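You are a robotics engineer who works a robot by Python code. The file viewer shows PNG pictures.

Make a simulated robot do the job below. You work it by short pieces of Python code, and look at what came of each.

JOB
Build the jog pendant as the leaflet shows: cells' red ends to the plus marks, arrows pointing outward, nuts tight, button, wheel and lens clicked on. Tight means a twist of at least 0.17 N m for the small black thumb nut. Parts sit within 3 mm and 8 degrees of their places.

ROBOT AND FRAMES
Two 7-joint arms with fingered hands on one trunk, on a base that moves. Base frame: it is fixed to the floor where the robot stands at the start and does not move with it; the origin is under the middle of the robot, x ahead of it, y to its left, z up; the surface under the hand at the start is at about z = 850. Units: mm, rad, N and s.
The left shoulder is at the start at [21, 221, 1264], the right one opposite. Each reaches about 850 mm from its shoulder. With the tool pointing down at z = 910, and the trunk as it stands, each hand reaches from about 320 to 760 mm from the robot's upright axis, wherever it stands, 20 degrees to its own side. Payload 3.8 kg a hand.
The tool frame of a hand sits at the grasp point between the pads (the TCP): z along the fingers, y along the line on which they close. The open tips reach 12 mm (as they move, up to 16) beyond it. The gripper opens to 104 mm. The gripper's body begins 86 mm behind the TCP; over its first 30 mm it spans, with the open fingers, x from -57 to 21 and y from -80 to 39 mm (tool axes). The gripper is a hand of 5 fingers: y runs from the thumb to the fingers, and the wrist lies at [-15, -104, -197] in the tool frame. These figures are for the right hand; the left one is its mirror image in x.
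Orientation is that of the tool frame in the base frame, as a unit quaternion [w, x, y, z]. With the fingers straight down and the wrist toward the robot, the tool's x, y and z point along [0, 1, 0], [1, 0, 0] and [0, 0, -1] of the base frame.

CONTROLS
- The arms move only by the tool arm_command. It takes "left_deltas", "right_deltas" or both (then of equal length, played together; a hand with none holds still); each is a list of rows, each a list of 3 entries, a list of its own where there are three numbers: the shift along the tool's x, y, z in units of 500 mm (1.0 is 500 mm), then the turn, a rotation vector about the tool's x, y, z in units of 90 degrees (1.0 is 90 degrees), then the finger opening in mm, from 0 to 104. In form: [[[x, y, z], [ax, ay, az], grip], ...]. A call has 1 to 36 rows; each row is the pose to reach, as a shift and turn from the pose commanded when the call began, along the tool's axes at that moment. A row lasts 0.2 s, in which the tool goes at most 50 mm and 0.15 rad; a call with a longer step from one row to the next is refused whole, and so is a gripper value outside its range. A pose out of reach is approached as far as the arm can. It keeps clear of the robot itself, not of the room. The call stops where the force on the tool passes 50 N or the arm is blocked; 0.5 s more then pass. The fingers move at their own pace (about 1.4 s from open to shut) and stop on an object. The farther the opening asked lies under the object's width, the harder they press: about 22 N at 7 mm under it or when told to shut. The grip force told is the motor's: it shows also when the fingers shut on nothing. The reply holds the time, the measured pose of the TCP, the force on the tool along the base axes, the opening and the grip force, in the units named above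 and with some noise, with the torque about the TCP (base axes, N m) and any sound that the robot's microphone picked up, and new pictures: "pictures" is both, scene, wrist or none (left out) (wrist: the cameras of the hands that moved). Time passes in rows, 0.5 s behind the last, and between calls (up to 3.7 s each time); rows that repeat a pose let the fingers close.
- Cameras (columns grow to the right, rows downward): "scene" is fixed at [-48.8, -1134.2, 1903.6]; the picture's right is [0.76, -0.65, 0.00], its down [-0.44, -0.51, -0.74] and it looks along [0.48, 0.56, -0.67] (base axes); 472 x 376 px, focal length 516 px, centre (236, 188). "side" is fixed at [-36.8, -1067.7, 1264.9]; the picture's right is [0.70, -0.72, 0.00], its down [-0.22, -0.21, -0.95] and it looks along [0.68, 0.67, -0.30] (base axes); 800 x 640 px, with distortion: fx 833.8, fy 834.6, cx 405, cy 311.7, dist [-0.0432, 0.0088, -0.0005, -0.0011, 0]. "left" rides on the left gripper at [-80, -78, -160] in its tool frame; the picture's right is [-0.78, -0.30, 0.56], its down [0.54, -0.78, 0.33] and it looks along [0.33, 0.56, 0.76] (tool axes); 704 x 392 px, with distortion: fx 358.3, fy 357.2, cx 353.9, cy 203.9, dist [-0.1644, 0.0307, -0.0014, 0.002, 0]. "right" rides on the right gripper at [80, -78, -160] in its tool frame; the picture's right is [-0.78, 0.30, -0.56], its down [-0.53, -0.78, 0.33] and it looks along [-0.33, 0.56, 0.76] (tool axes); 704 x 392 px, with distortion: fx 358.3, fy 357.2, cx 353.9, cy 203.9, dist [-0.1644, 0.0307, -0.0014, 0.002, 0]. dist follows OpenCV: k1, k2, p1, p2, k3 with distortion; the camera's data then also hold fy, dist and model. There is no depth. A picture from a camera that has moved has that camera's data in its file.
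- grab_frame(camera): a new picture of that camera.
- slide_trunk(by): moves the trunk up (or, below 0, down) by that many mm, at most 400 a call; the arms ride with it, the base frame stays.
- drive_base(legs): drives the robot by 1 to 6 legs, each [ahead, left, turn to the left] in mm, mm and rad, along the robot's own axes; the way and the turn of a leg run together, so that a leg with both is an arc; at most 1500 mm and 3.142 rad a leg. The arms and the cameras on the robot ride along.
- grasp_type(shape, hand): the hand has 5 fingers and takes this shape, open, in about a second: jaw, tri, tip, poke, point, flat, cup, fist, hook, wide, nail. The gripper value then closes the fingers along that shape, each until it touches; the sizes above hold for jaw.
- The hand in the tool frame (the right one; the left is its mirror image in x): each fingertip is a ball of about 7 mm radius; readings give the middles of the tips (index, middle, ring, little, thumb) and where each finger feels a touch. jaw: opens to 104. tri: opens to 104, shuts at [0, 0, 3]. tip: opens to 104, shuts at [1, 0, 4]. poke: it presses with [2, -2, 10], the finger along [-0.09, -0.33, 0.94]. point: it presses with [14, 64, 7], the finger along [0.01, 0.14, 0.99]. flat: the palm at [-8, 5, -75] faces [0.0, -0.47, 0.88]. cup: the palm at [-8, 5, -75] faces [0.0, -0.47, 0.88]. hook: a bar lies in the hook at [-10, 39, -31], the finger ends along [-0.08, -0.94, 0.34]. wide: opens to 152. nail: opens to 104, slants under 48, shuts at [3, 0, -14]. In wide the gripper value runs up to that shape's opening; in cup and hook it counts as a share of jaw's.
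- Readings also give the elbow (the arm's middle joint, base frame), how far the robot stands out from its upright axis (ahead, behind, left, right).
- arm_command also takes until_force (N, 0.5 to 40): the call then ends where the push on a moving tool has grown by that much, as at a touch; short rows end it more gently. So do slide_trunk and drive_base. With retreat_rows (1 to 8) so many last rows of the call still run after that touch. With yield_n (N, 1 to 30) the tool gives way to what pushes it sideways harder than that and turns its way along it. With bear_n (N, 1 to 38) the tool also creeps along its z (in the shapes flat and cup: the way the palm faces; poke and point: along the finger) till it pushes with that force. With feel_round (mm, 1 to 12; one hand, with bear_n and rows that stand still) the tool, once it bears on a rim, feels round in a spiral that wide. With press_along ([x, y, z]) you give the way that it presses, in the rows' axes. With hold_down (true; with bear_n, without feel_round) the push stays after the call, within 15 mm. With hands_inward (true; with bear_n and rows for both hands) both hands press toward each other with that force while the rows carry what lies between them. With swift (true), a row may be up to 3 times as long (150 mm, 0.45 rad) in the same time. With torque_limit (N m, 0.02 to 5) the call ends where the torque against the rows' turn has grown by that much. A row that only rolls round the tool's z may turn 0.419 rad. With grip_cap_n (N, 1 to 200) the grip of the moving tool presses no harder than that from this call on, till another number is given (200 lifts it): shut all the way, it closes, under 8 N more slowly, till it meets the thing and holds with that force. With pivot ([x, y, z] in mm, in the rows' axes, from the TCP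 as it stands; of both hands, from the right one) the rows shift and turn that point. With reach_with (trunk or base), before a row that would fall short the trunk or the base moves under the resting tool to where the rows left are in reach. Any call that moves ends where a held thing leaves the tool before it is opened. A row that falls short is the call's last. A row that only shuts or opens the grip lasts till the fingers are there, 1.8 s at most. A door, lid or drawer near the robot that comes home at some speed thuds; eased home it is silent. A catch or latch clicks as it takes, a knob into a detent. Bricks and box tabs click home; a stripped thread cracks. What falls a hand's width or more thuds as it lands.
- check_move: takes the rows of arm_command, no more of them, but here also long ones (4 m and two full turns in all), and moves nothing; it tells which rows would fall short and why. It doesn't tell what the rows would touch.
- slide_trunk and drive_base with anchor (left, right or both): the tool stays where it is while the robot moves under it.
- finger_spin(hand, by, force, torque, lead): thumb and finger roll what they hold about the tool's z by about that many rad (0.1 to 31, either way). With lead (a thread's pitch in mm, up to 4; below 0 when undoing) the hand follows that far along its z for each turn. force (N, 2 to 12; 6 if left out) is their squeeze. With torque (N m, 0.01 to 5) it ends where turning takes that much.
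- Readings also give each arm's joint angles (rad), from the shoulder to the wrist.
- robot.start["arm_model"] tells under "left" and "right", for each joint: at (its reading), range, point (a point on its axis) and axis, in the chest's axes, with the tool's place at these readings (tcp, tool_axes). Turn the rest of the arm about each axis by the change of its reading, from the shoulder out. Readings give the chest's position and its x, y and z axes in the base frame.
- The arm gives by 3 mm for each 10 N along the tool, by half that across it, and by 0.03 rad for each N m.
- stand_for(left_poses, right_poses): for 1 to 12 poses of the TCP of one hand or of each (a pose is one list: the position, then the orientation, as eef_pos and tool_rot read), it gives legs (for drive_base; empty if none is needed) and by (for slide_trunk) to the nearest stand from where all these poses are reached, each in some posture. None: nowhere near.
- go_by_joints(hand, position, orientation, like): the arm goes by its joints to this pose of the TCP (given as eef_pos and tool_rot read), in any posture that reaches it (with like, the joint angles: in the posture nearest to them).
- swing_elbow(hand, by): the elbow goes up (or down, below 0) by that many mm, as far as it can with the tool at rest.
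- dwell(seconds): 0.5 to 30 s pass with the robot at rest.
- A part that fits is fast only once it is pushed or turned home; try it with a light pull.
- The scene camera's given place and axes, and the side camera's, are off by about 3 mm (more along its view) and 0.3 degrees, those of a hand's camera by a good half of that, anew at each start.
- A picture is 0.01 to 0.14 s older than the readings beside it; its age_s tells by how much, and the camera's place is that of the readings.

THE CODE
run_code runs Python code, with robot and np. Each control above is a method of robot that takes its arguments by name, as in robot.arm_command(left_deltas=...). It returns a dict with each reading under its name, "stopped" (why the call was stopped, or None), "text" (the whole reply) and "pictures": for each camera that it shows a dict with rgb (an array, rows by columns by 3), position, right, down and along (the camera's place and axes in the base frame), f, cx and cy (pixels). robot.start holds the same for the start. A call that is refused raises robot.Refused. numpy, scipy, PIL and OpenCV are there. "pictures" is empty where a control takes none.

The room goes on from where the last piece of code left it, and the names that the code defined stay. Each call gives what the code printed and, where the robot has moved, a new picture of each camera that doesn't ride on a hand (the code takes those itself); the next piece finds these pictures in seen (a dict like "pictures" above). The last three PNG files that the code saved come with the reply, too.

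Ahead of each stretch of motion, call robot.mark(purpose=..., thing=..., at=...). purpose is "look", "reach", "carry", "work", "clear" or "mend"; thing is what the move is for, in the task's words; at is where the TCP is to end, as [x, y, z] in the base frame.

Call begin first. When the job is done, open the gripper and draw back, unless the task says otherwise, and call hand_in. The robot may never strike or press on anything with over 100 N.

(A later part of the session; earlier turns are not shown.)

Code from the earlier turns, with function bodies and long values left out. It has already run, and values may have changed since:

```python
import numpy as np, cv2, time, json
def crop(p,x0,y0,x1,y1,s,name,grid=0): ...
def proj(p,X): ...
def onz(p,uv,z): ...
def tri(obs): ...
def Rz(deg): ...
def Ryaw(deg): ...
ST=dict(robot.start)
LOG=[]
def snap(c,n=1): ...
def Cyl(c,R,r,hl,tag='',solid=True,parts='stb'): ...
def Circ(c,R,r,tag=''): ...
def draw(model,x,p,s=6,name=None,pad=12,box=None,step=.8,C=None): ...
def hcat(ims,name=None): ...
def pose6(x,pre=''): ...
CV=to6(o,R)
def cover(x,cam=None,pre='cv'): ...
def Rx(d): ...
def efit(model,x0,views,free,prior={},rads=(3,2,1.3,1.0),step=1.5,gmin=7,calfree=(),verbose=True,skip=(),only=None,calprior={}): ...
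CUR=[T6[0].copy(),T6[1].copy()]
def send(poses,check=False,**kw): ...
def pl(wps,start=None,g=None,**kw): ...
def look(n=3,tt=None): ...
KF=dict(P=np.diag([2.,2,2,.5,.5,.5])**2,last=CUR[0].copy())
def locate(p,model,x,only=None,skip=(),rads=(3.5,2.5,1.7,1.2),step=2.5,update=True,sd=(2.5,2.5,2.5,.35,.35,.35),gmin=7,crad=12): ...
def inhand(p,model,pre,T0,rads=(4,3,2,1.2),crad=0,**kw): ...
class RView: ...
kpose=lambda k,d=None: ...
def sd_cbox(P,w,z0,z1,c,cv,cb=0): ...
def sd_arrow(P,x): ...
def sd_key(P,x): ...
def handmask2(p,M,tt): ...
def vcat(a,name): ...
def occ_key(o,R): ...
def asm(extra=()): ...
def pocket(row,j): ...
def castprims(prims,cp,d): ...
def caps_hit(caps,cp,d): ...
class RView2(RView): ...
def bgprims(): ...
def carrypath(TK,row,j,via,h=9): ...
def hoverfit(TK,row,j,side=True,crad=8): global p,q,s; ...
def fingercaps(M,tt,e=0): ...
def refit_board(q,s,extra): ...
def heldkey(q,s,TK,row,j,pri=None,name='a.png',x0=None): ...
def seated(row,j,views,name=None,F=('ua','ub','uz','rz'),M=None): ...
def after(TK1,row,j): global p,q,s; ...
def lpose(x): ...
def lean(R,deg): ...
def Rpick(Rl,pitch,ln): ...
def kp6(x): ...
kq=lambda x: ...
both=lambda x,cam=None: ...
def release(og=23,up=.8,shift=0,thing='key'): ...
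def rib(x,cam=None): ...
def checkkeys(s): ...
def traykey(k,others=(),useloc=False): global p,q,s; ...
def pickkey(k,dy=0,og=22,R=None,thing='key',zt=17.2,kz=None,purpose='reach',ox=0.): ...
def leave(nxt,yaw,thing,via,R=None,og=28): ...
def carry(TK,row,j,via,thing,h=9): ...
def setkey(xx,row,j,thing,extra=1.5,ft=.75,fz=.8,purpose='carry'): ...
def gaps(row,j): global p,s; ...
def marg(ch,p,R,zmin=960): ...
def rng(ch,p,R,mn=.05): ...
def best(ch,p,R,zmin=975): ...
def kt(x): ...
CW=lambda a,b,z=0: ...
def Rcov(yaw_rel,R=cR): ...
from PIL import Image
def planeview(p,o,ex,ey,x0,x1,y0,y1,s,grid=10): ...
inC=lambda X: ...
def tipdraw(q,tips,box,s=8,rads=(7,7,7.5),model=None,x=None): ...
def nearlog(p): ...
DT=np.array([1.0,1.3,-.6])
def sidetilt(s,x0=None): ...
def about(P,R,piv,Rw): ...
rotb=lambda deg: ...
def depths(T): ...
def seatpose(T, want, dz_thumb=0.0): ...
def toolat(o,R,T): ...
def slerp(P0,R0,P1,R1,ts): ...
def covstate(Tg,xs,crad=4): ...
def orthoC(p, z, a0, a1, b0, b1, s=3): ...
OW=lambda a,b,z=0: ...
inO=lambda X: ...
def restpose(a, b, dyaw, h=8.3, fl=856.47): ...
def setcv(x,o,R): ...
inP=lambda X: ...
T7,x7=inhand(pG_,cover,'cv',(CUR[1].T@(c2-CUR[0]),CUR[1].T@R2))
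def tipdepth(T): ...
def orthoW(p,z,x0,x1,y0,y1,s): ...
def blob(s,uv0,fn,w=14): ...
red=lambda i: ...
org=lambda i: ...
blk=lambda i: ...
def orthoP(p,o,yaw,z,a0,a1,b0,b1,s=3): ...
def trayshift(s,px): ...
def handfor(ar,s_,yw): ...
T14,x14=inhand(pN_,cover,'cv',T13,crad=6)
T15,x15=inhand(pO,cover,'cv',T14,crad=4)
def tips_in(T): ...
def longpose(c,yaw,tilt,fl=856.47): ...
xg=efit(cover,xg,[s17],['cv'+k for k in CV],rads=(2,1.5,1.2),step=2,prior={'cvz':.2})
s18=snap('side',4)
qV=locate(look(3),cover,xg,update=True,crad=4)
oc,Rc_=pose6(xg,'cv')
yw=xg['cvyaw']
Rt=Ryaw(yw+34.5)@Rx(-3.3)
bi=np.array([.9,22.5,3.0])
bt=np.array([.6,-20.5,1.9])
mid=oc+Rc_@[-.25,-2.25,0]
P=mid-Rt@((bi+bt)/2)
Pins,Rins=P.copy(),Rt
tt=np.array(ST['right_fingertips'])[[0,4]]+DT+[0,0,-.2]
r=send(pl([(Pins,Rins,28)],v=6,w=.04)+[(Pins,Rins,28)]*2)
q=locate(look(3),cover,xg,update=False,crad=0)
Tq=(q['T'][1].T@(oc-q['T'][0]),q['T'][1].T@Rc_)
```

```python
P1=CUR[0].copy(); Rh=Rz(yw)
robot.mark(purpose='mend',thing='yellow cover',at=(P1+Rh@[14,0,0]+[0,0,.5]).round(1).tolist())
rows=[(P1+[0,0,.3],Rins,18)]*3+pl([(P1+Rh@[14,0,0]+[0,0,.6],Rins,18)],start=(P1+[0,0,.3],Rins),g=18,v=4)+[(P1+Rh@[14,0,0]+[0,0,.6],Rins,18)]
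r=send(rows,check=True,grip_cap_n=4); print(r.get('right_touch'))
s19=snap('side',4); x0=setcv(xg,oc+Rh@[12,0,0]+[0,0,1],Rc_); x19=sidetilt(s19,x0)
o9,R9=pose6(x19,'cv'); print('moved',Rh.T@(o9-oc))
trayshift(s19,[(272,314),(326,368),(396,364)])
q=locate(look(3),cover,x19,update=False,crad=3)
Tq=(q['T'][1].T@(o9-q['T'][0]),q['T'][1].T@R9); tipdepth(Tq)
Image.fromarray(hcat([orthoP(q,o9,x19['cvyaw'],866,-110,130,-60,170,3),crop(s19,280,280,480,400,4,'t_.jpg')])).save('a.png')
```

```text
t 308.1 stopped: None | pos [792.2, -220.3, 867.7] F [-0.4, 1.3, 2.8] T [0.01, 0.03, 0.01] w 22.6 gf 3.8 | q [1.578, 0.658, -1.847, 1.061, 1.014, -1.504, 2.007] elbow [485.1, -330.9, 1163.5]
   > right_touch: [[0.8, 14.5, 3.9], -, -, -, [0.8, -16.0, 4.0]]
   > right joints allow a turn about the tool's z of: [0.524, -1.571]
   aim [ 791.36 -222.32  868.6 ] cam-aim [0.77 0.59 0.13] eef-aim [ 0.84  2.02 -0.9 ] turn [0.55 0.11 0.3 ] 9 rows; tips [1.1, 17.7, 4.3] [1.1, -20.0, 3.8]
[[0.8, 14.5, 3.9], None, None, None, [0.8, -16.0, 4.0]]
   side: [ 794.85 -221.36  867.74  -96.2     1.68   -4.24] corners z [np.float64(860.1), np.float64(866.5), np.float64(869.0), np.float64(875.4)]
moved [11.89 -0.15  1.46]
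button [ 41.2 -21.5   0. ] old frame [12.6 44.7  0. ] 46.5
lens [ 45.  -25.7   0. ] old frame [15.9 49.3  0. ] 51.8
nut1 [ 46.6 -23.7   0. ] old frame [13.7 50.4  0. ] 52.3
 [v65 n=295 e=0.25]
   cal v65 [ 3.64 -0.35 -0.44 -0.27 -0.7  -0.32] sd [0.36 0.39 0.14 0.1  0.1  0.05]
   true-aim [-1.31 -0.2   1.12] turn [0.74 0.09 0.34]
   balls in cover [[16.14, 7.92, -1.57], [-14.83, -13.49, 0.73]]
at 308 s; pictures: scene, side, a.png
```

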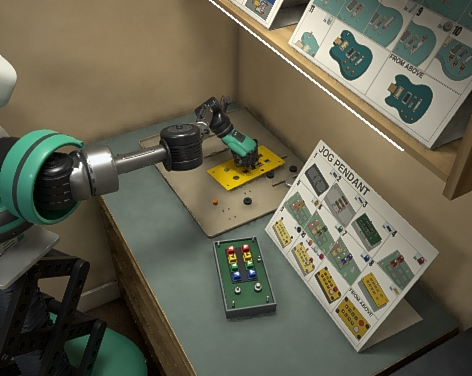

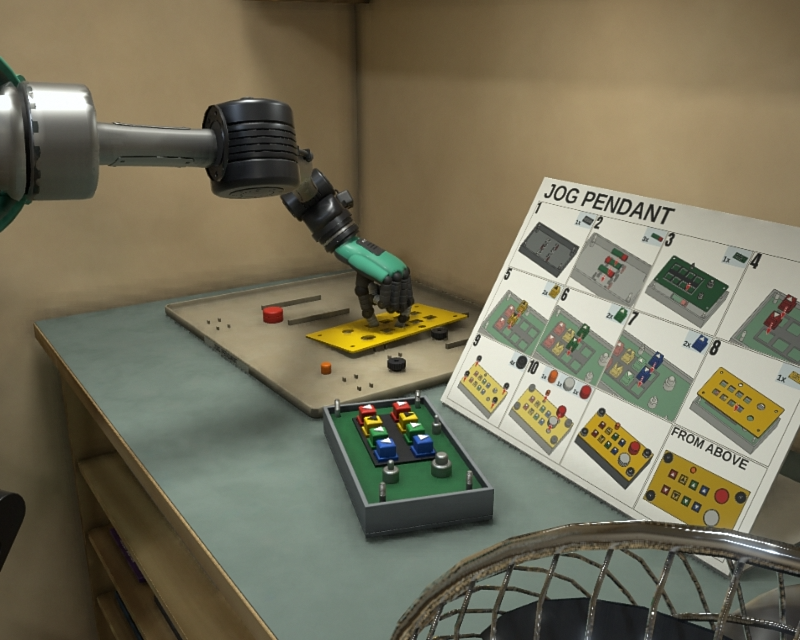

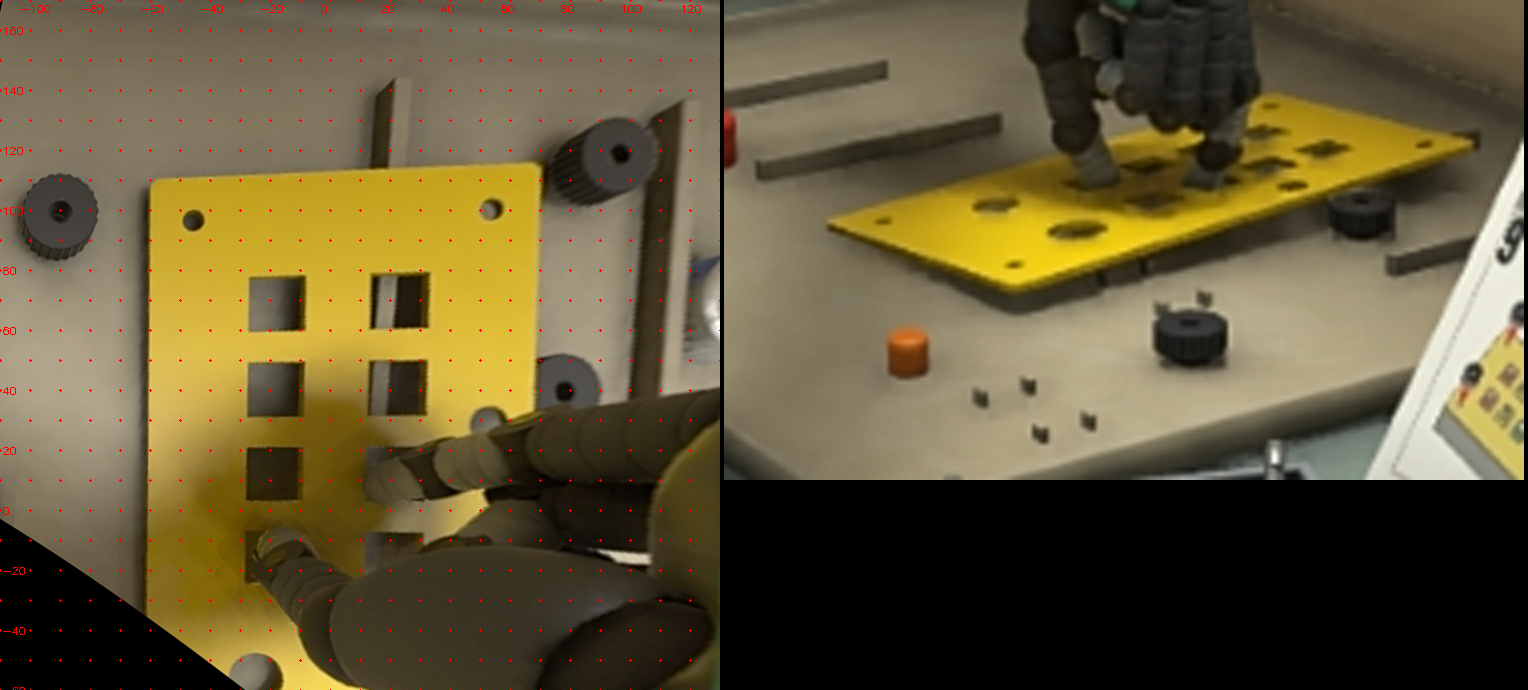

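```python
P2=CUR[0].copy()
P3=P2+Rh@[11.5,37,0]
robot.mark(purpose='mend',thing='yellow cover',at=P3.round(1).tolist())
rows=pl([(P2+Rh@[8.5,5,0],Rins,18),(P3,Rins,18)],v=4.5,rnd=6); rows+=[rows[-1]]*2
r=send(rows,check=True,until_force=9); print(r.get('right_touch'))
s20=snap('side',4); d=Rh.T@(CUR[0]-P2); x0=setcv(xg,o9+Rh@[d[0]+2,d[1]-2,0]+[0,0,1],R9); x20=sidetilt(s20,x0)
o20,R20=pose6(x20,'cv'); print('moved',Rh.T@(o20-o9))
trayshift(s20,[(272,314),(326,368),(396,364)])
q=locate(look(3),cover,x20,update=False,crad=3)
Tq=(q['T'][1].T@(o20-q['T'][0]),q['T'][1].T@R20); tipdepth(Tq)
Image.fromarray(hcat([orthoP(q,o20,x20['cvyaw'],866,-110,130,-60,170,3),draw(cover,x20,s20,4,box=(290,280,490,400))])).save('a.png')
```

```text
t 310.1 stopped: stopped in row 7 (right hand): the force on the tool changed by as much as was asked; the commanded pose now lies on the row's line, as far along as the tool got | pos [803.3, -228.4, 869.2] F [-2.2, 2.5, 1.3] T [-0.03, -0.02, 0.0] w 25.0 gf 4.0 | q [1.564, 0.644, -1.829, 0.99, 1.016, -1.475, 1.95] elbow [489.4, -326.9, 1158.7]
   > right_touch: [[1.4, 15.1, 4.2], -, -, -, [0.4, -18.5, 3.5]]
   > right joints allow a turn about the tool's z of: [0.349, -1.571]
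   > stopped in row 7 (right hand): the force on the tool changed by as much as was asked; the commanded pose now lies on the row's line, as far along as the tool got
   aim [ 826.87 -237.84  868.6 ] cam-aim [-22.37   8.47  -0.21] eef-aim [-23.57   9.44   0.6 ] turn [0.8  0.42 0.71] 13 rows; tips [0.6, 14.8, 2.0] [-1.4, -19.9, 3.8]
[[1.4, 15.1, 4.2], None, None, None, [0.4, -18.5, 3.5]]
   side: [ 804.14 -228.64  868.76  -90.84    1.58   -4.9 ] corners z [np.float64(860.6), np.float64(866.7), np.float64(870.9), np.float64(876.9)]
moved [ 6.22 10.04  1.02]
button [ 41.5 -21.3   0. ] old frame [12.3 45.   0. ] 46.7
lens [ 45.1 -25.5   0. ] old frame [15.8 49.4  0. ] 51.8
nut1 [ 46.6 -23.7   0. ] old frame [13.7 50.4  0. ] 52.3
 [v66 n=142 e=0.23]
   cal v66 [ 2.09  0.81 -1.23 -0.4  -0.05  0.01] sd [0.68 0.56 0.31 0.14 0.19 0.13]
   true-aim [-2.83  0.78  1.36] turn [ 0.27  0.21 -0.22]
   balls in cover [[12.85, 6.08, -2.04], [-16.56, -12.33, 0.29]]
at 310 s; pictures: scene, side, a.png
```

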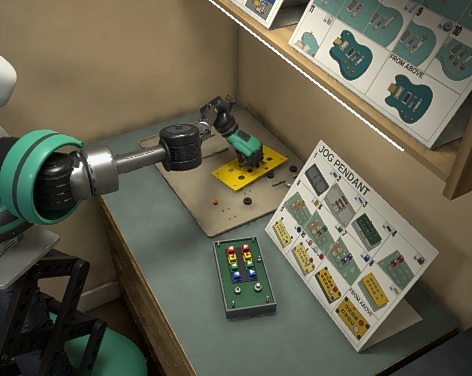

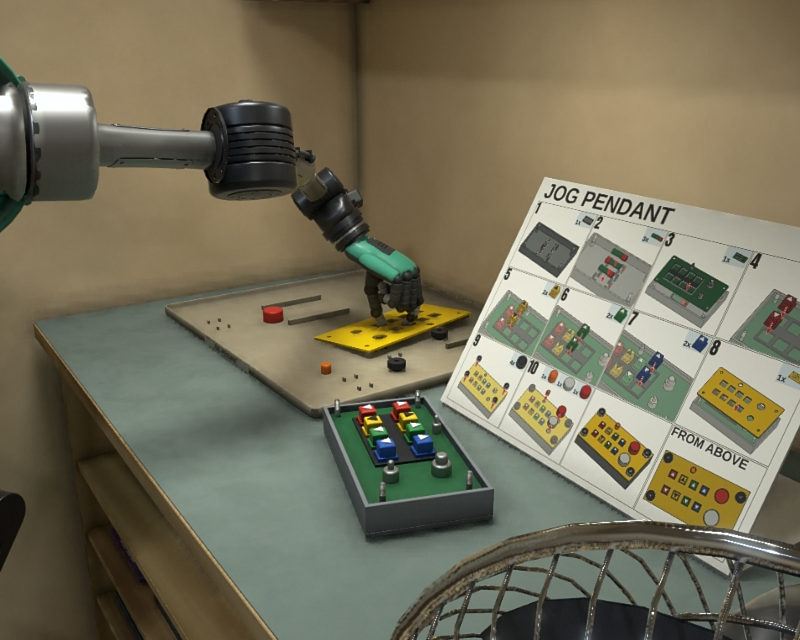

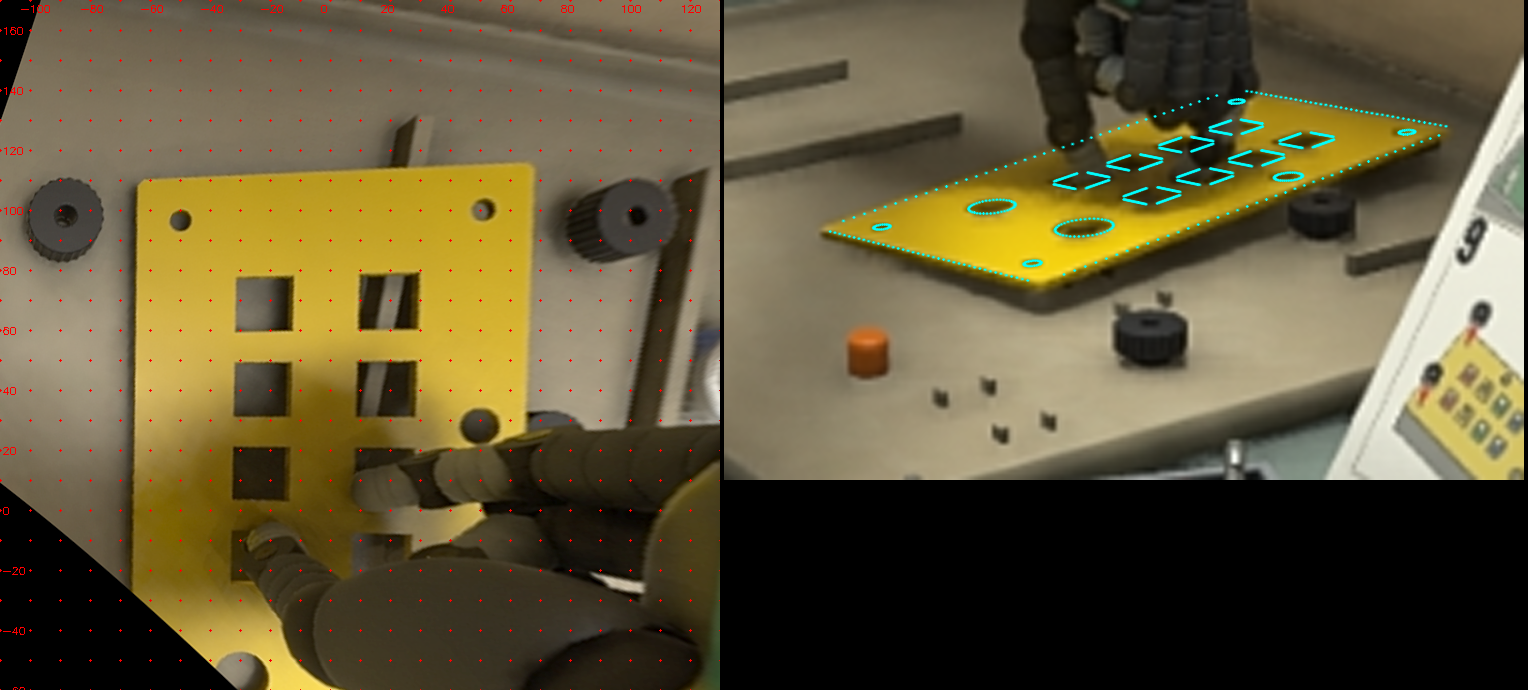

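```python
best_=None
for da,db,dy in[(-3,0,0),(-3,-2,-1),(-4,-2,1),(-2,-3,-2),(-3,0,-3)]:
    x0=setcv(x20,o20+Rh@[da,db,0],Rz(dy)@R20); x_=sidetilt(s20,x0); x_=sidetilt(s20,x_)
T21,x21=inhand(look(3),cover,'cv',Tq,crad=8)
print(np.round([x21['cv'+k] for k in CV],2)); tipdepth(T21)
q=look(3)
Image.fromarray(vcat([draw(cover,x21,q,3,box=(100,60,480,392)),draw(cover,x_,s20,5,box=(300,290,490,380))])).save('a.png')
```

```text
side: [ 804.72 -225.91  867.89  -90.13    1.46   -4.73] corners z [np.float64(860.1), np.float64(865.7), np.float64(870.0), np.float64(875.6)]
   side: [ 804.81 -226.01  867.9   -90.17    1.47   -4.74] corners z [np.float64(860.1), np.float64(865.8), np.float64(870.0), np.float64(875.7)]
   side: [ 803.35 -226.31  868.26  -89.78    1.37   -4.69] corners z [np.float64(860.7), np.float64(866.0), np.float64(870.5), np.float64(875.8)]
   side: [ 803.74 -226.7   868.3   -90.03    1.42   -4.74] corners z [np.float64(860.6), np.float64(866.1), np.float64(870.5), np.float64(876.0)]
   side: [ 803.66 -225.52  867.98  -89.64    1.35   -4.65] corners z [np.float64(860.5), np.float64(865.7), np.float64(870.3), np.float64(875.4)]
   side: [ 804.18 -226.04  868.02  -89.98    1.42   -4.71] corners z [np.float64(860.4), np.float64(865.8), np.float64(870.2), np.float64(875.7)]
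   side: [ 802.29 -227.24  868.73  -89.69    1.33   -4.69] corners z [np.float64(861.3), np.float64(866.4), np.float64(871.1), np.float64(876.2)]
   side: [ 802.72 -227.66  868.76  -89.98    1.39   -4.75] corners z [np.float64(861.1), np.float64(866.4), np.float64(871.1), np.float64(876.4)]
   side: [ 804.72 -225.91  867.89  -90.12    1.46   -4.73] corners z [np.float64(860.1), np.float64(865.7), np.float64(870.0), np.float64(875.6)]
   side: [ 804.81 -226.01  867.9   -90.18    1.47   -4.74] corners z [np.float64(860.1), np.float64(865.8), np.float64(870.0), np.float64(875.7)]
cvx=807.12(0.04) cvy=-224.91(0.08) cvz=866.63(0.14) cvyaw=-90.97(0.05) cvrx=1.93(0.11) cvry=-5.99(0.10) [cur n=360 e=0.23]
   in tool [ 4.71 -2.1   2.04] moved [ 2.25 -3.94  0.56] turned (part axes) [ 0.11 -0.83 -0.31]
[ 807.12 -224.91  866.63  -90.97    1.93   -5.99]
   balls in cover [[17.35, 6.09, -1.93], [-11.92, -12.47, 0.86]]
Traceback (most recent call last):
  File "code209", line 7, in <module>
    Image.fromarray(vcat([draw(cover,x21,q,3,box=(100,60,480,392)),draw(cover,x_,s20,5,box=(300,290,490,380))])).save('a.png')
                    ~~~~^^^^^^^^^^^^^^^^^^^^^^^^^^^^^^^^^^^^^^^^^^^^^^^^^^^^^^^^^^^^^^^^^^^^^^^^^^^^^^^^^^^^^^^
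TypeError: vcat() missing 1 required positional argument: 'name'
at 310 s; pictures: none, as the robot has not moved
```

```python
x20=sidetilt(s20,setcv(x20,o20+Rh@[-3,0,0],R20)); x20=sidetilt(s20,x20); o20,R20=pose6(x20,'cv')
q=locate(look(3),cover,x20,update=False,crad=6)
Tq=(q['T'][1].T@(o20-q['T'][0]),q['T'][1].T@R20)
rr=[robot.grab_frame(camera='right') for i in range(4)]
print([k for k in rr[0].keys()][:40]); 
for r_ in rr: print(r_.get('right_fingertips',[0]*5)[0],r_.get('right_fingertips',[0]*5)[4],r_.get('right_force'),r_.get('right_touch'))
tt=tipdepth(Tq)
Ew=oc+Rz(yw)@[21,25,0]; print('rib end in cover',Rz(x20['cvyaw']).T@(Ew-o20))
Image.fromarray(tipdraw(q,tt,(250,150,450,340),5,model=cover,x=x20)).save('a.png')
Image.fromarray(draw(cover,x20,s20,7,box=(300,290,490,380))).save('b.png')
```

```text
side: [ 804.72 -225.91  867.89  -90.13    1.46   -4.73] corners z [np.float64(860.1), np.float64(865.7), np.float64(870.0), np.float64(875.6)]
   side: [ 804.81 -226.01  867.9   -90.17    1.47   -4.74] corners z [np.float64(860.1), np.float64(865.8), np.float64(870.0), np.float64(875.7)]
 [v67 n=303 e=0.24]
   cal v67 [ 5.28 -0.69  0.37 -0.46 -0.95 -0.85] sd [0.38 0.36 0.13 0.1  0.11 0.06]
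   true-aim [-2.22 -1.19  1.16] turn [1.06 0.46 0.72]
['stopped', 'text', 'taken', 'pictures']
0 0 None None
0 0 None None
0 0 None None
0 0 None None
   balls in cover [[17.37, 6.11, -1.94], [-11.92, -12.44, 0.76]]
rib end in cover [ 7.14 14.06 -1.62]
at 310 s; pictures: a.png, b.png
```

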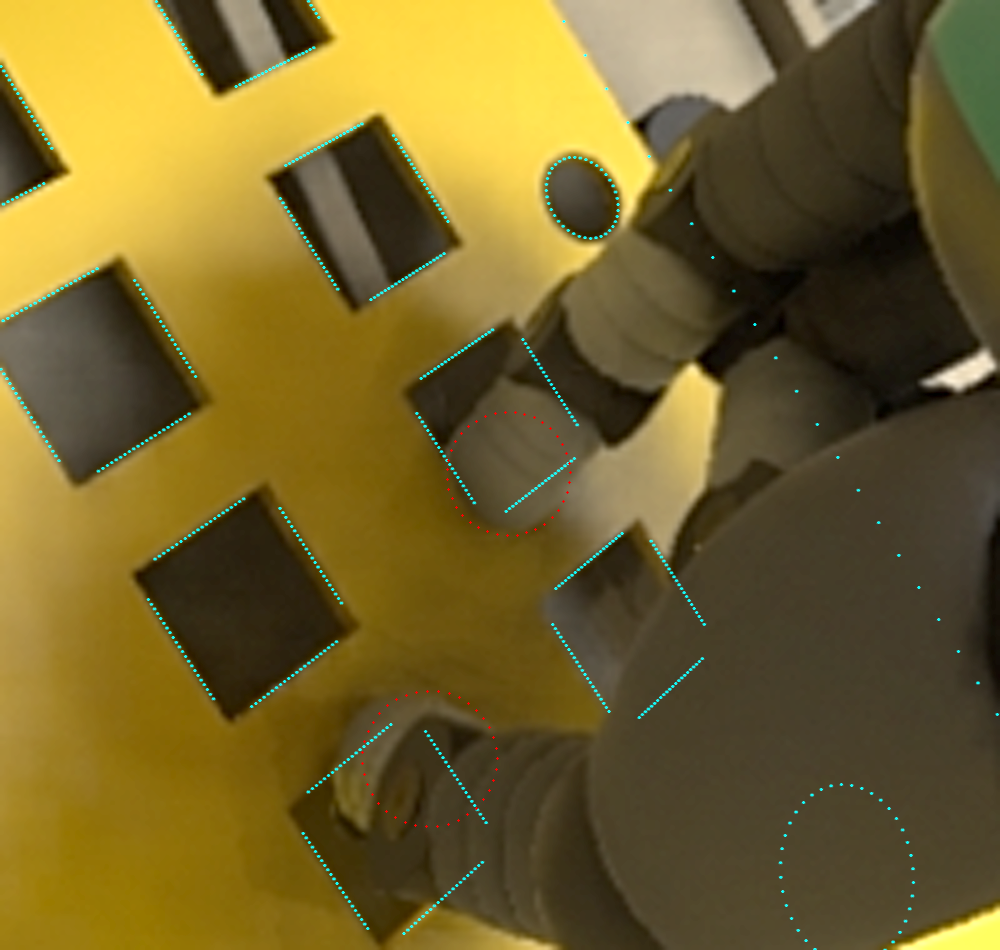

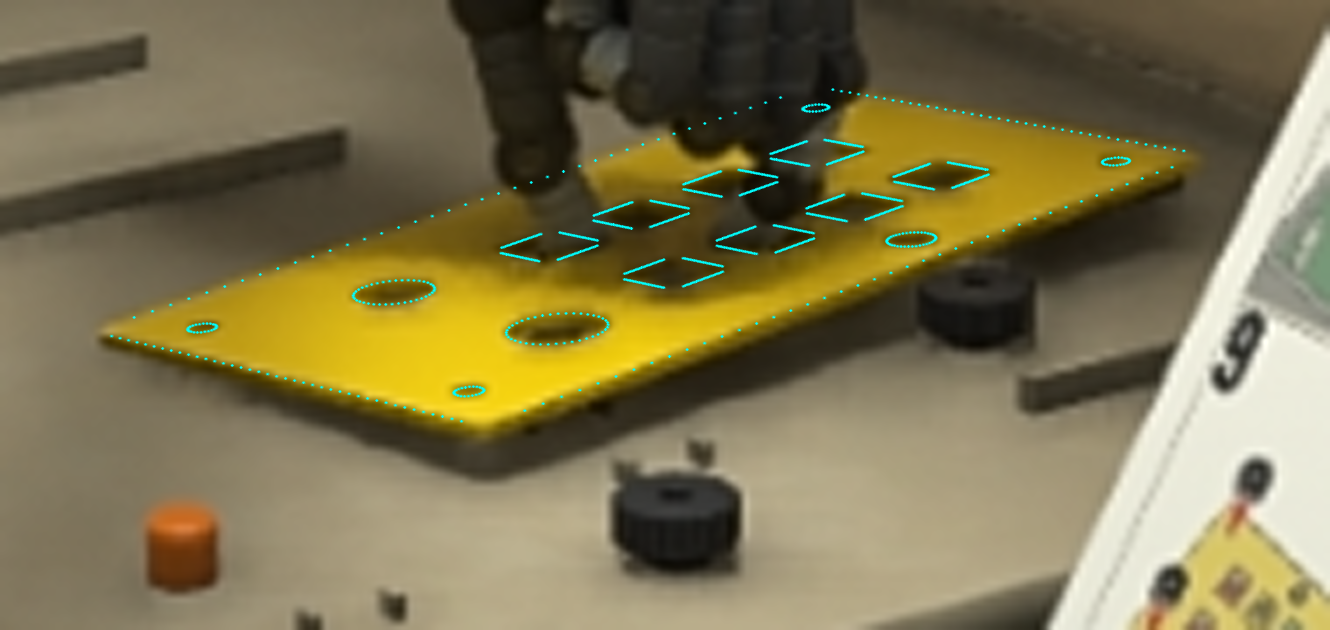

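```python
Image.fromarray(hcat([crop(s18,378,345,418,380,16,'t_.jpg'),crop(s18,420,315,460,350,16,'t_.jpg')])).save('a.png')
Image.fromarray(hcat([crop(s19,420,315,460,350,16,'t_.jpg'),crop(s20,420,315,460,350,16,'t_.jpg')])).save('b.png')
```

```text
at 310 s; pictures: a.png, b.png
```

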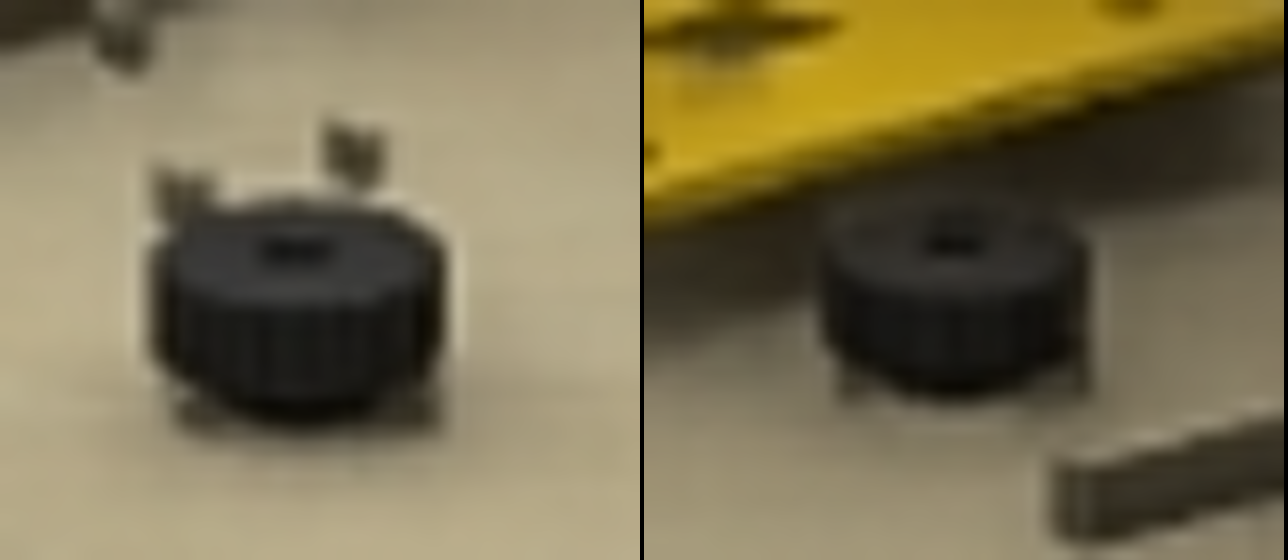

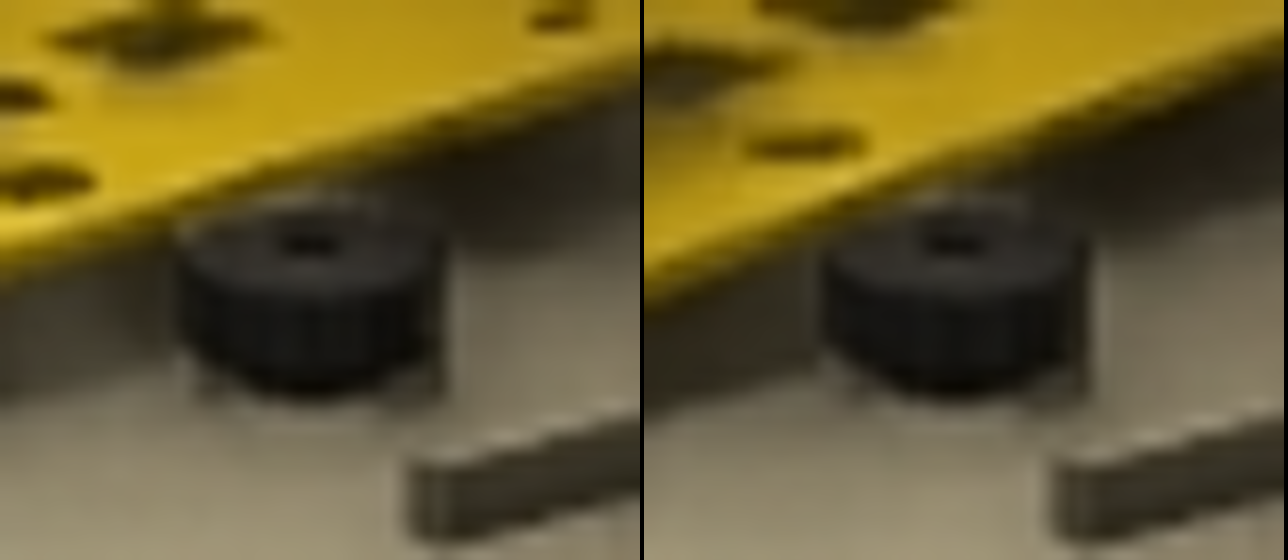

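```python
I3=np.eye(3)
def nutm(x,pre):
    c=np.array([x[pre+'x'],x[pre+'y'],x[pre+'z']])
    return [Cyl(c-[0,0,x['nh']/2],I3,x['nr'],x['nh']/2,'nut',parts='st'),Circ(c,I3,x['nb'],'nhole')]
xn=dict(xg,nr=11.8,nh=9.,nb=3.)
for n,(a,b) in {'n2':(83,38),'n3':(101,114),'n4':(-79,98)}.items():
    w=oc+Rz(yw)@[a,b,0]; xn.update({n+'x':w[0],n+'y':w[1],n+'z':869.5})
print([ (n,tri([(qV,u),(s18,v)])) for n,u,v in[('n2',(364.5,177.5),(439.4,329.8))]] if 0 else '')
mod=lambda x,cam=None:nutm(x,'n2')+nutm(x,'n3')+nutm(x,'n4')
Image.fromarray(hcat([draw(mod,xn,qV,5,box=(280,55,400,215)),draw(mod,xn,qV,8,box=(30,170,120,255))])).save('a.png')
Image.fromarray(draw(mod,xn,s18,10,box=(410,290,490,350))).save('b.png')
```

```text
at 310 s; pictures: a.png, b.png
```

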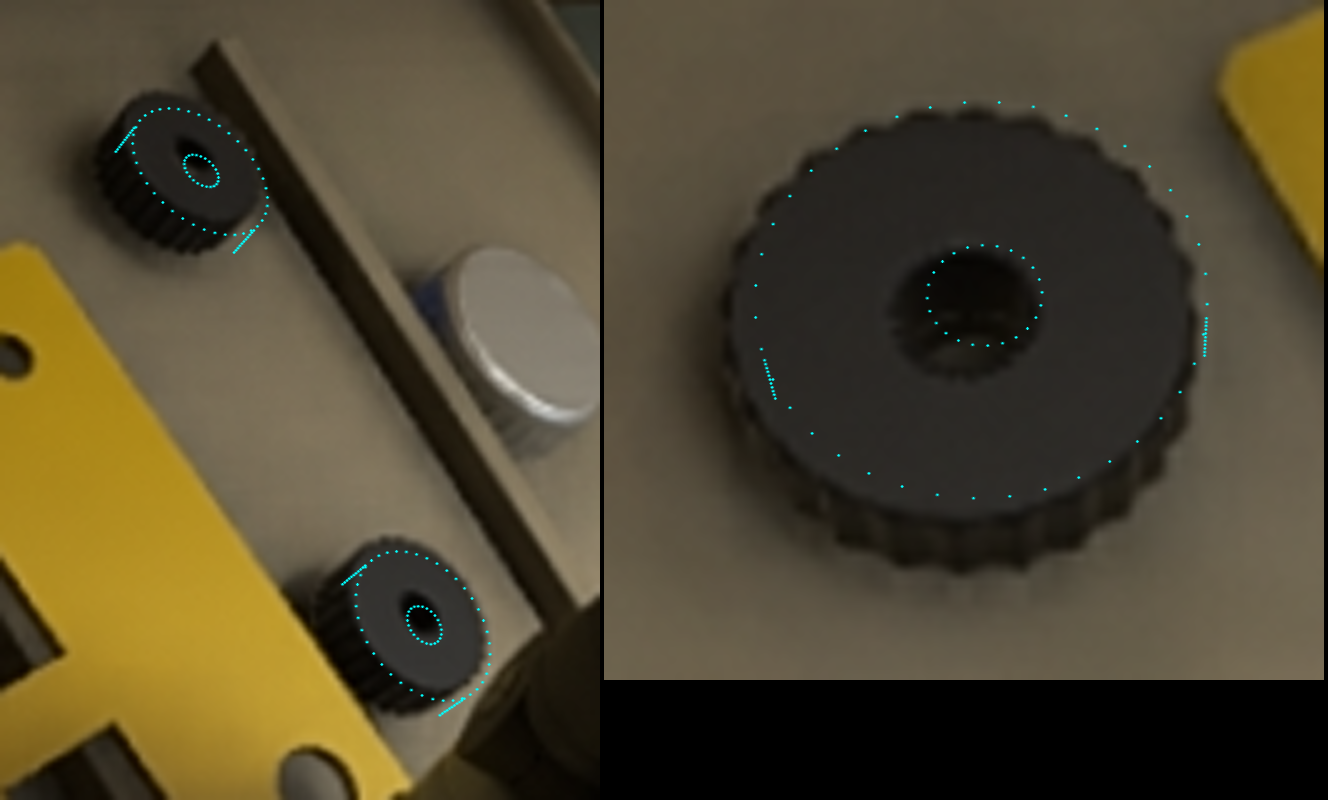

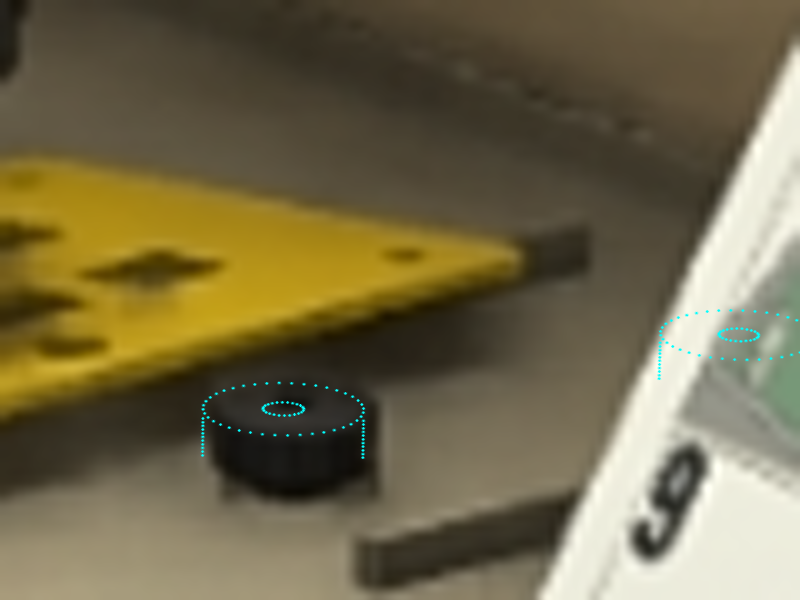

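```python
u2=np.array([280+420/5-.5,55+615/5-.5]); v2=np.array([420+(955-644)/16-.5,315+243/16-.5])
X,e=tri([(qV,u2),(s18,v2)]); print(X,e)
xn.update(n2x=X[0],n2y=X[1],n2z=X[2],nb=3.8,nr=12.2)
for n,u in[('n3',(280+193/5-.5,55+157/5-.5)),('n4',(30+(965-604)/8-.5,170+312/8-.5))]:
    w=onz(qV,np.array(u),X[2]); xn.update({n+'x':w[0],n+'y':w[1],n+'z':w[2]})
xn=efit(mod,xn,[qV,s18],['n2x','n2y','n2z','n3x','n3y','n4x','n4y','nr','nb'],rads=(1.5,1.2,1),step=1,gmin=4)
for n in('n2','n3','n4'):
    w=np.array([xn[n+k] for k in'xyz']); print(n,w,'in cover now',R20.T@(w-o20),'in first cover pose',Rz(yw).T@(w-oc))
Image.fromarray(hcat([draw(mod,xn,qV,5,box=(280,55,400,215)),draw(mod,xn,s18,14,box=(420,310,460,350))])).save('a.png')
# rib A far end
Image.fromarray(hcat([crop(qV,205,65,265,125,10,'t_.jpg',10),crop(s18,450,300,480,330,20,'t_.jpg',10)])).save('b.png')
```

```text
[ 826.65 -296.52  870.08] [array([ 0. , -0.4]), array([-0.2,  0.1])]
n2x=826.68(0.09) n2y=-296.86(0.24) n2z=869.68(0.21) n3x=901.11(0.11) n3y=-322.77(0.16) n4x=902.13(0.07) n4y=-140.64(0.06) nr=12.09(0.04) nb=3.34(0.08) [v62 n=231 e=0.23] [side n=179 e=0.33]
n2 [ 826.68 -296.86  869.68] in cover now [70.69 21.98 -4.64] in first cover pose [83.42 39.82  3.4 ]
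n3 [ 901.11 -322.77  870.08] in cover now [96.32 96.42 -8.28] in first cover pose [100.96 116.65   3.8 ]
n4 [ 902.13 -140.64  870.08] in cover now [-85.18  97.27   6.76] in first cover pose [-80.17  97.57   3.8 ]
at 310 s; pictures: a.png, b.png
```

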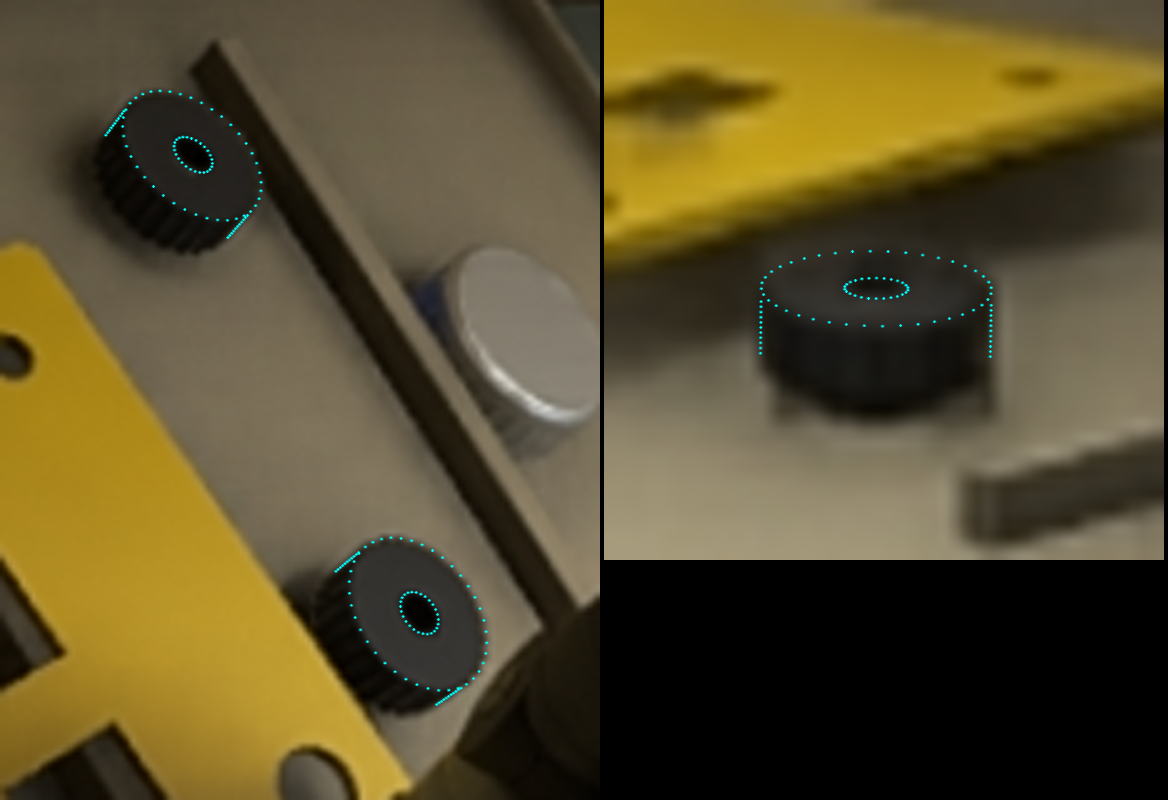

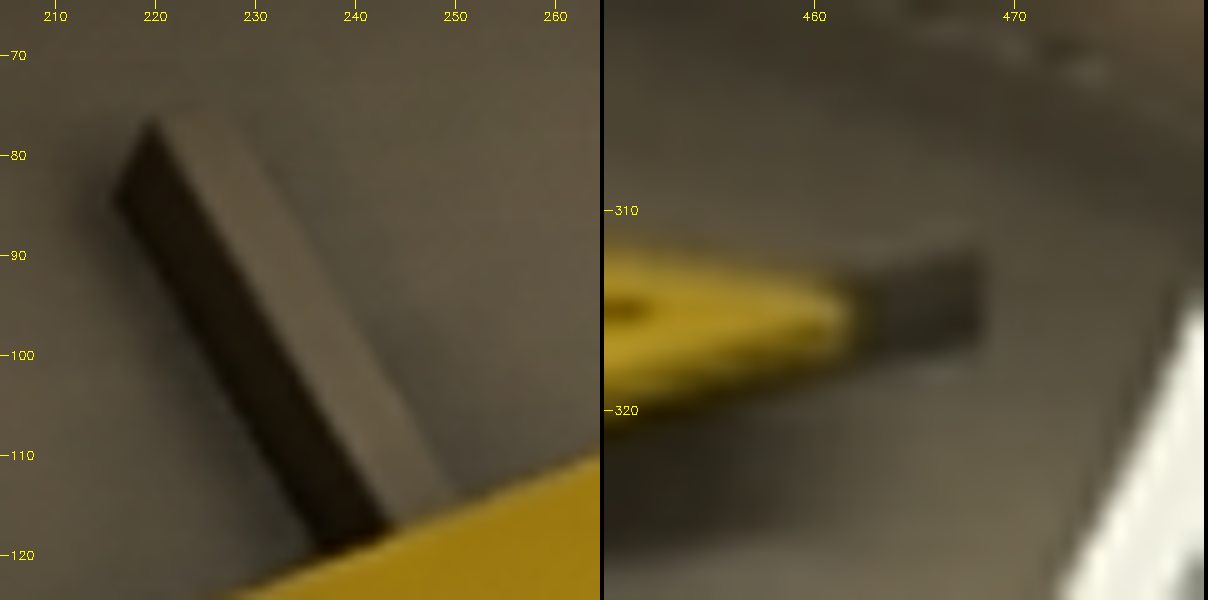

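```python
CUR[0]=q['T'][0].copy(); KF['last']=CUR[0].copy()
P4,R4=CUR[0].copy(),CUR[1].copy()
th=np.array([.5,-18.5,1.9]); Rn=Ryaw(yw+34.5+5)@Rx(-5.8)
Pn=P4+Rz(x20['cvyaw'])@[-1.5,-.5,0]; Pn[2]=P4[2]+(R4@th)[2]-(Rn@th)[2]-.2
print(Pn-P4)
robot.mark(purpose='mend',thing='yellow cover',at=Pn.round(1).tolist())
rows=pl([(Pn,Rn,18)],v=4,w=.035); rows+=[rows[-1]]*3
r=send(rows,check=True); print(r.get('right_touch'))
def state(x0,show=True):
    s=snap('side',4); T_,xh=inhand(look(3),cover,'cv',state.T,crad=6,verbose=False); state.T=T_
    x_=dict(x0,**{'cv'+k:xh['cv'+k] for k in('x','y','yaw')})
    x_=sidetilt(s,x_); x_=sidetilt(s,x_); o_,R_=pose6(x_,'cv'); tipdepth(T_)
    print('   rib end',(Rz(x_['cvyaw']).T@(Ew-o_))[:2].round(1),'nut2',(R_.T@(np.array([xn['n2'+k] for k in'xyz'])-o_)).round(1),'hand fit',np.round([xh['cv'+k] for k in CV],2))
    if show:
        q=look(1); hcat([draw(cover,xh,q,3,box=(200,120,470,360)),draw(cover,x_,s,4,box=(300,280,490,390))],'a.png')
    return x_,s,T_
state.T=(T21[0],Rz(0)@T21[1]); state.T=(Rn.T@(pose6(x21,'cv')[0]-P4+[-2.2,-1.2,1.2]),Rn.T@pose6(x21,'cv')[1])
x22,s22,T22=state(x20)
```

```text
[-0.5  1.5  0.6]
t 311.5 stopped: None | pos [803.3, -227.8, 868.5] F [-2.5, 3.8, 2.4] T [0.0, -0.03, 0.0] w 24.9 gf 4.4 | q [1.576, 0.682, -1.855, 1.084, 0.951, -1.449, 1.948] elbow [483.5, -340.2, 1163.3]
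   > right_mean force: [-2.83, 3.1, 2.72]
   > right_touch: [[2.2, 14.6, 6.1], -, -, -, [1.0, -18.7, 4.7]]
   > right joints allow a turn about the tool's z of: [0.524, -1.571]
   aim [ 801.18 -228.57  870.55] cam-aim [ 1.52 -1.19 -1.21] eef-aim [ 2.12  0.77 -2.05] turn [1.01 0.26 0.75] 7 rows; tips [0.6, 14.8, 2.0] [0.8, -21.3, 3.1]
[[2.2, 14.6, 6.1], None, None, None, [1.0, -18.7, 4.7]]
   in tool [ 5.04 -1.66  2.68] moved [0.16 0.09 0.73] turned (part axes) [-0.12  0.09  1.22]
   side: [ 805.19 -225.22  867.49  -88.78    1.45   -4.7 ] corners z [np.float64(859.8), np.float64(865.3), np.float64(869.6), np.float64(875.2)]
   side: [ 805.39 -225.42  867.51  -88.85    1.47   -4.71] corners z [np.float64(859.8), np.float64(865.4), np.float64(869.6), np.float64(875.3)]
   balls in cover [[16.79, 6.72, -0.46], [-13.66, -12.66, 0.71]]
   rib end [ 8.  13.3] nut2 [71.8 19.8 -4.3] hand fit [ 804.65 -224.66  867.72  -89.75    1.69   -5.93]
at 312 s; pictures: scene, side, a.png
```

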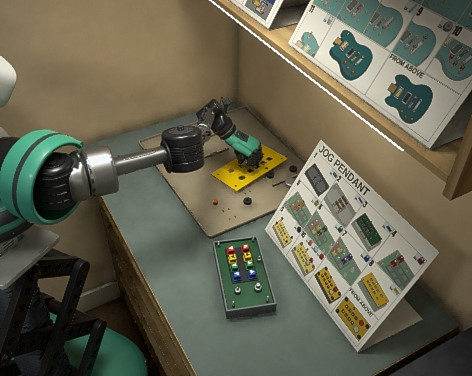

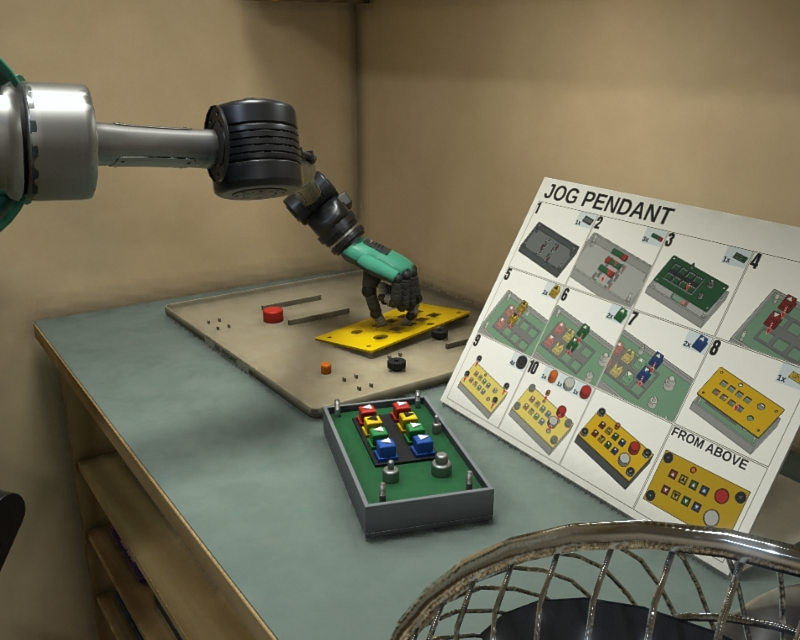

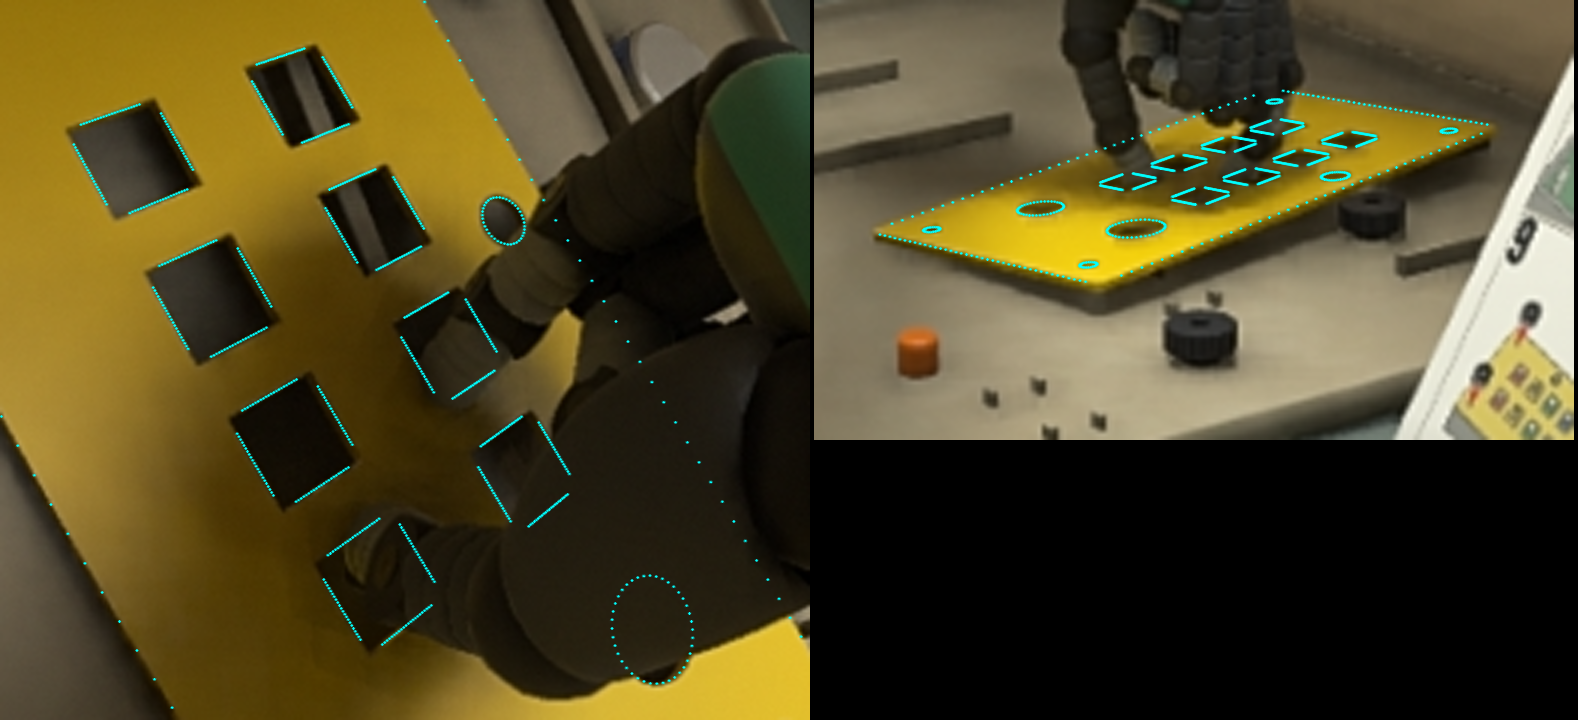

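```python
o22,R22=pose6(x22,'cv')
q22=locate(look(4),cover,x22,update=False,crad=4)
def orth2(p,o,yaw,z,a0,a1,b0,b1,s,gain=2.2,marks=()):
    Ry_=Rz(yaw); aa=a0+(np.arange(int((a1-a0)*s))+.5)/s; bb=b1-(np.arange(int((b1-b0)*s))+.5)/s
    X=np.array([o[0],o[1],z])+aa[None,:,None]*Ry_[:,0]+bb[:,None,None]*Ry_[:,1]
    uv=proj(p,X).astype(np.float32); im=cv2.remap(p['rgb'],uv[...,0],uv[...,1],cv2.INTER_CUBIC); im=(255*(im/255.)**(1/gain)).astype(np.uint8).copy()
    for a in range(int(np.ceil(a0/10)*10),int(a1)+1,10):
        cv2.putText(im,str(a),(int((a-a0)*s)-10,12),0,.4,(255,0,0),1)
        for b in range(int(np.ceil(b0/10)*10),int(b1)+1,10): cv2.circle(im,(int((a-a0)*s),int((b1-b)*s)),1,(255,0,0),-1)
    for b in range(int(np.ceil(b0/10)*10),int(b1)+1,10): cv2.putText(im,str(b),(2,int((b1-b)*s)+4),0,.4,(255,0,0),1)
    for w in marks:
        l=Ry_.T@(w-o); cv2.circle(im,(int((l[0]-a0)*s),int((b1-l[1])*s)),2,(0,255,255),-1)
    return im
Ef=onz(qV,np.array([219.3,76.3]),865.3); print('far end',Ef,Rz(yw).T@(Ef-oc))
line=[Ew+(Ef-Ew)*t for t in np.linspace(0,1,25)]
hcat([orth2(q22,o22,x22['cvyaw'],865.3,-10,85,-10,140,6.5,marks=line),orth2(qV,oc,yw,865.3,0,60,0,150,6.5,marks=line)],'a.png');
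```

```text
[v68 n=301 e=0.25]
   cal v68 [ 3.45 -1.72  1.11 -0.23 -1.17 -0.7 ] sd [0.36 0.37 0.13 0.1  0.1  0.06]
   true-aim [ 0.83 -0.87 -0.27] turn [1.07 0.26 0.84]
far end [ 937.26 -257.11  865.3 ] [ 31.71 145.33  -0.98]
at 312 s; pictures: a.png
```

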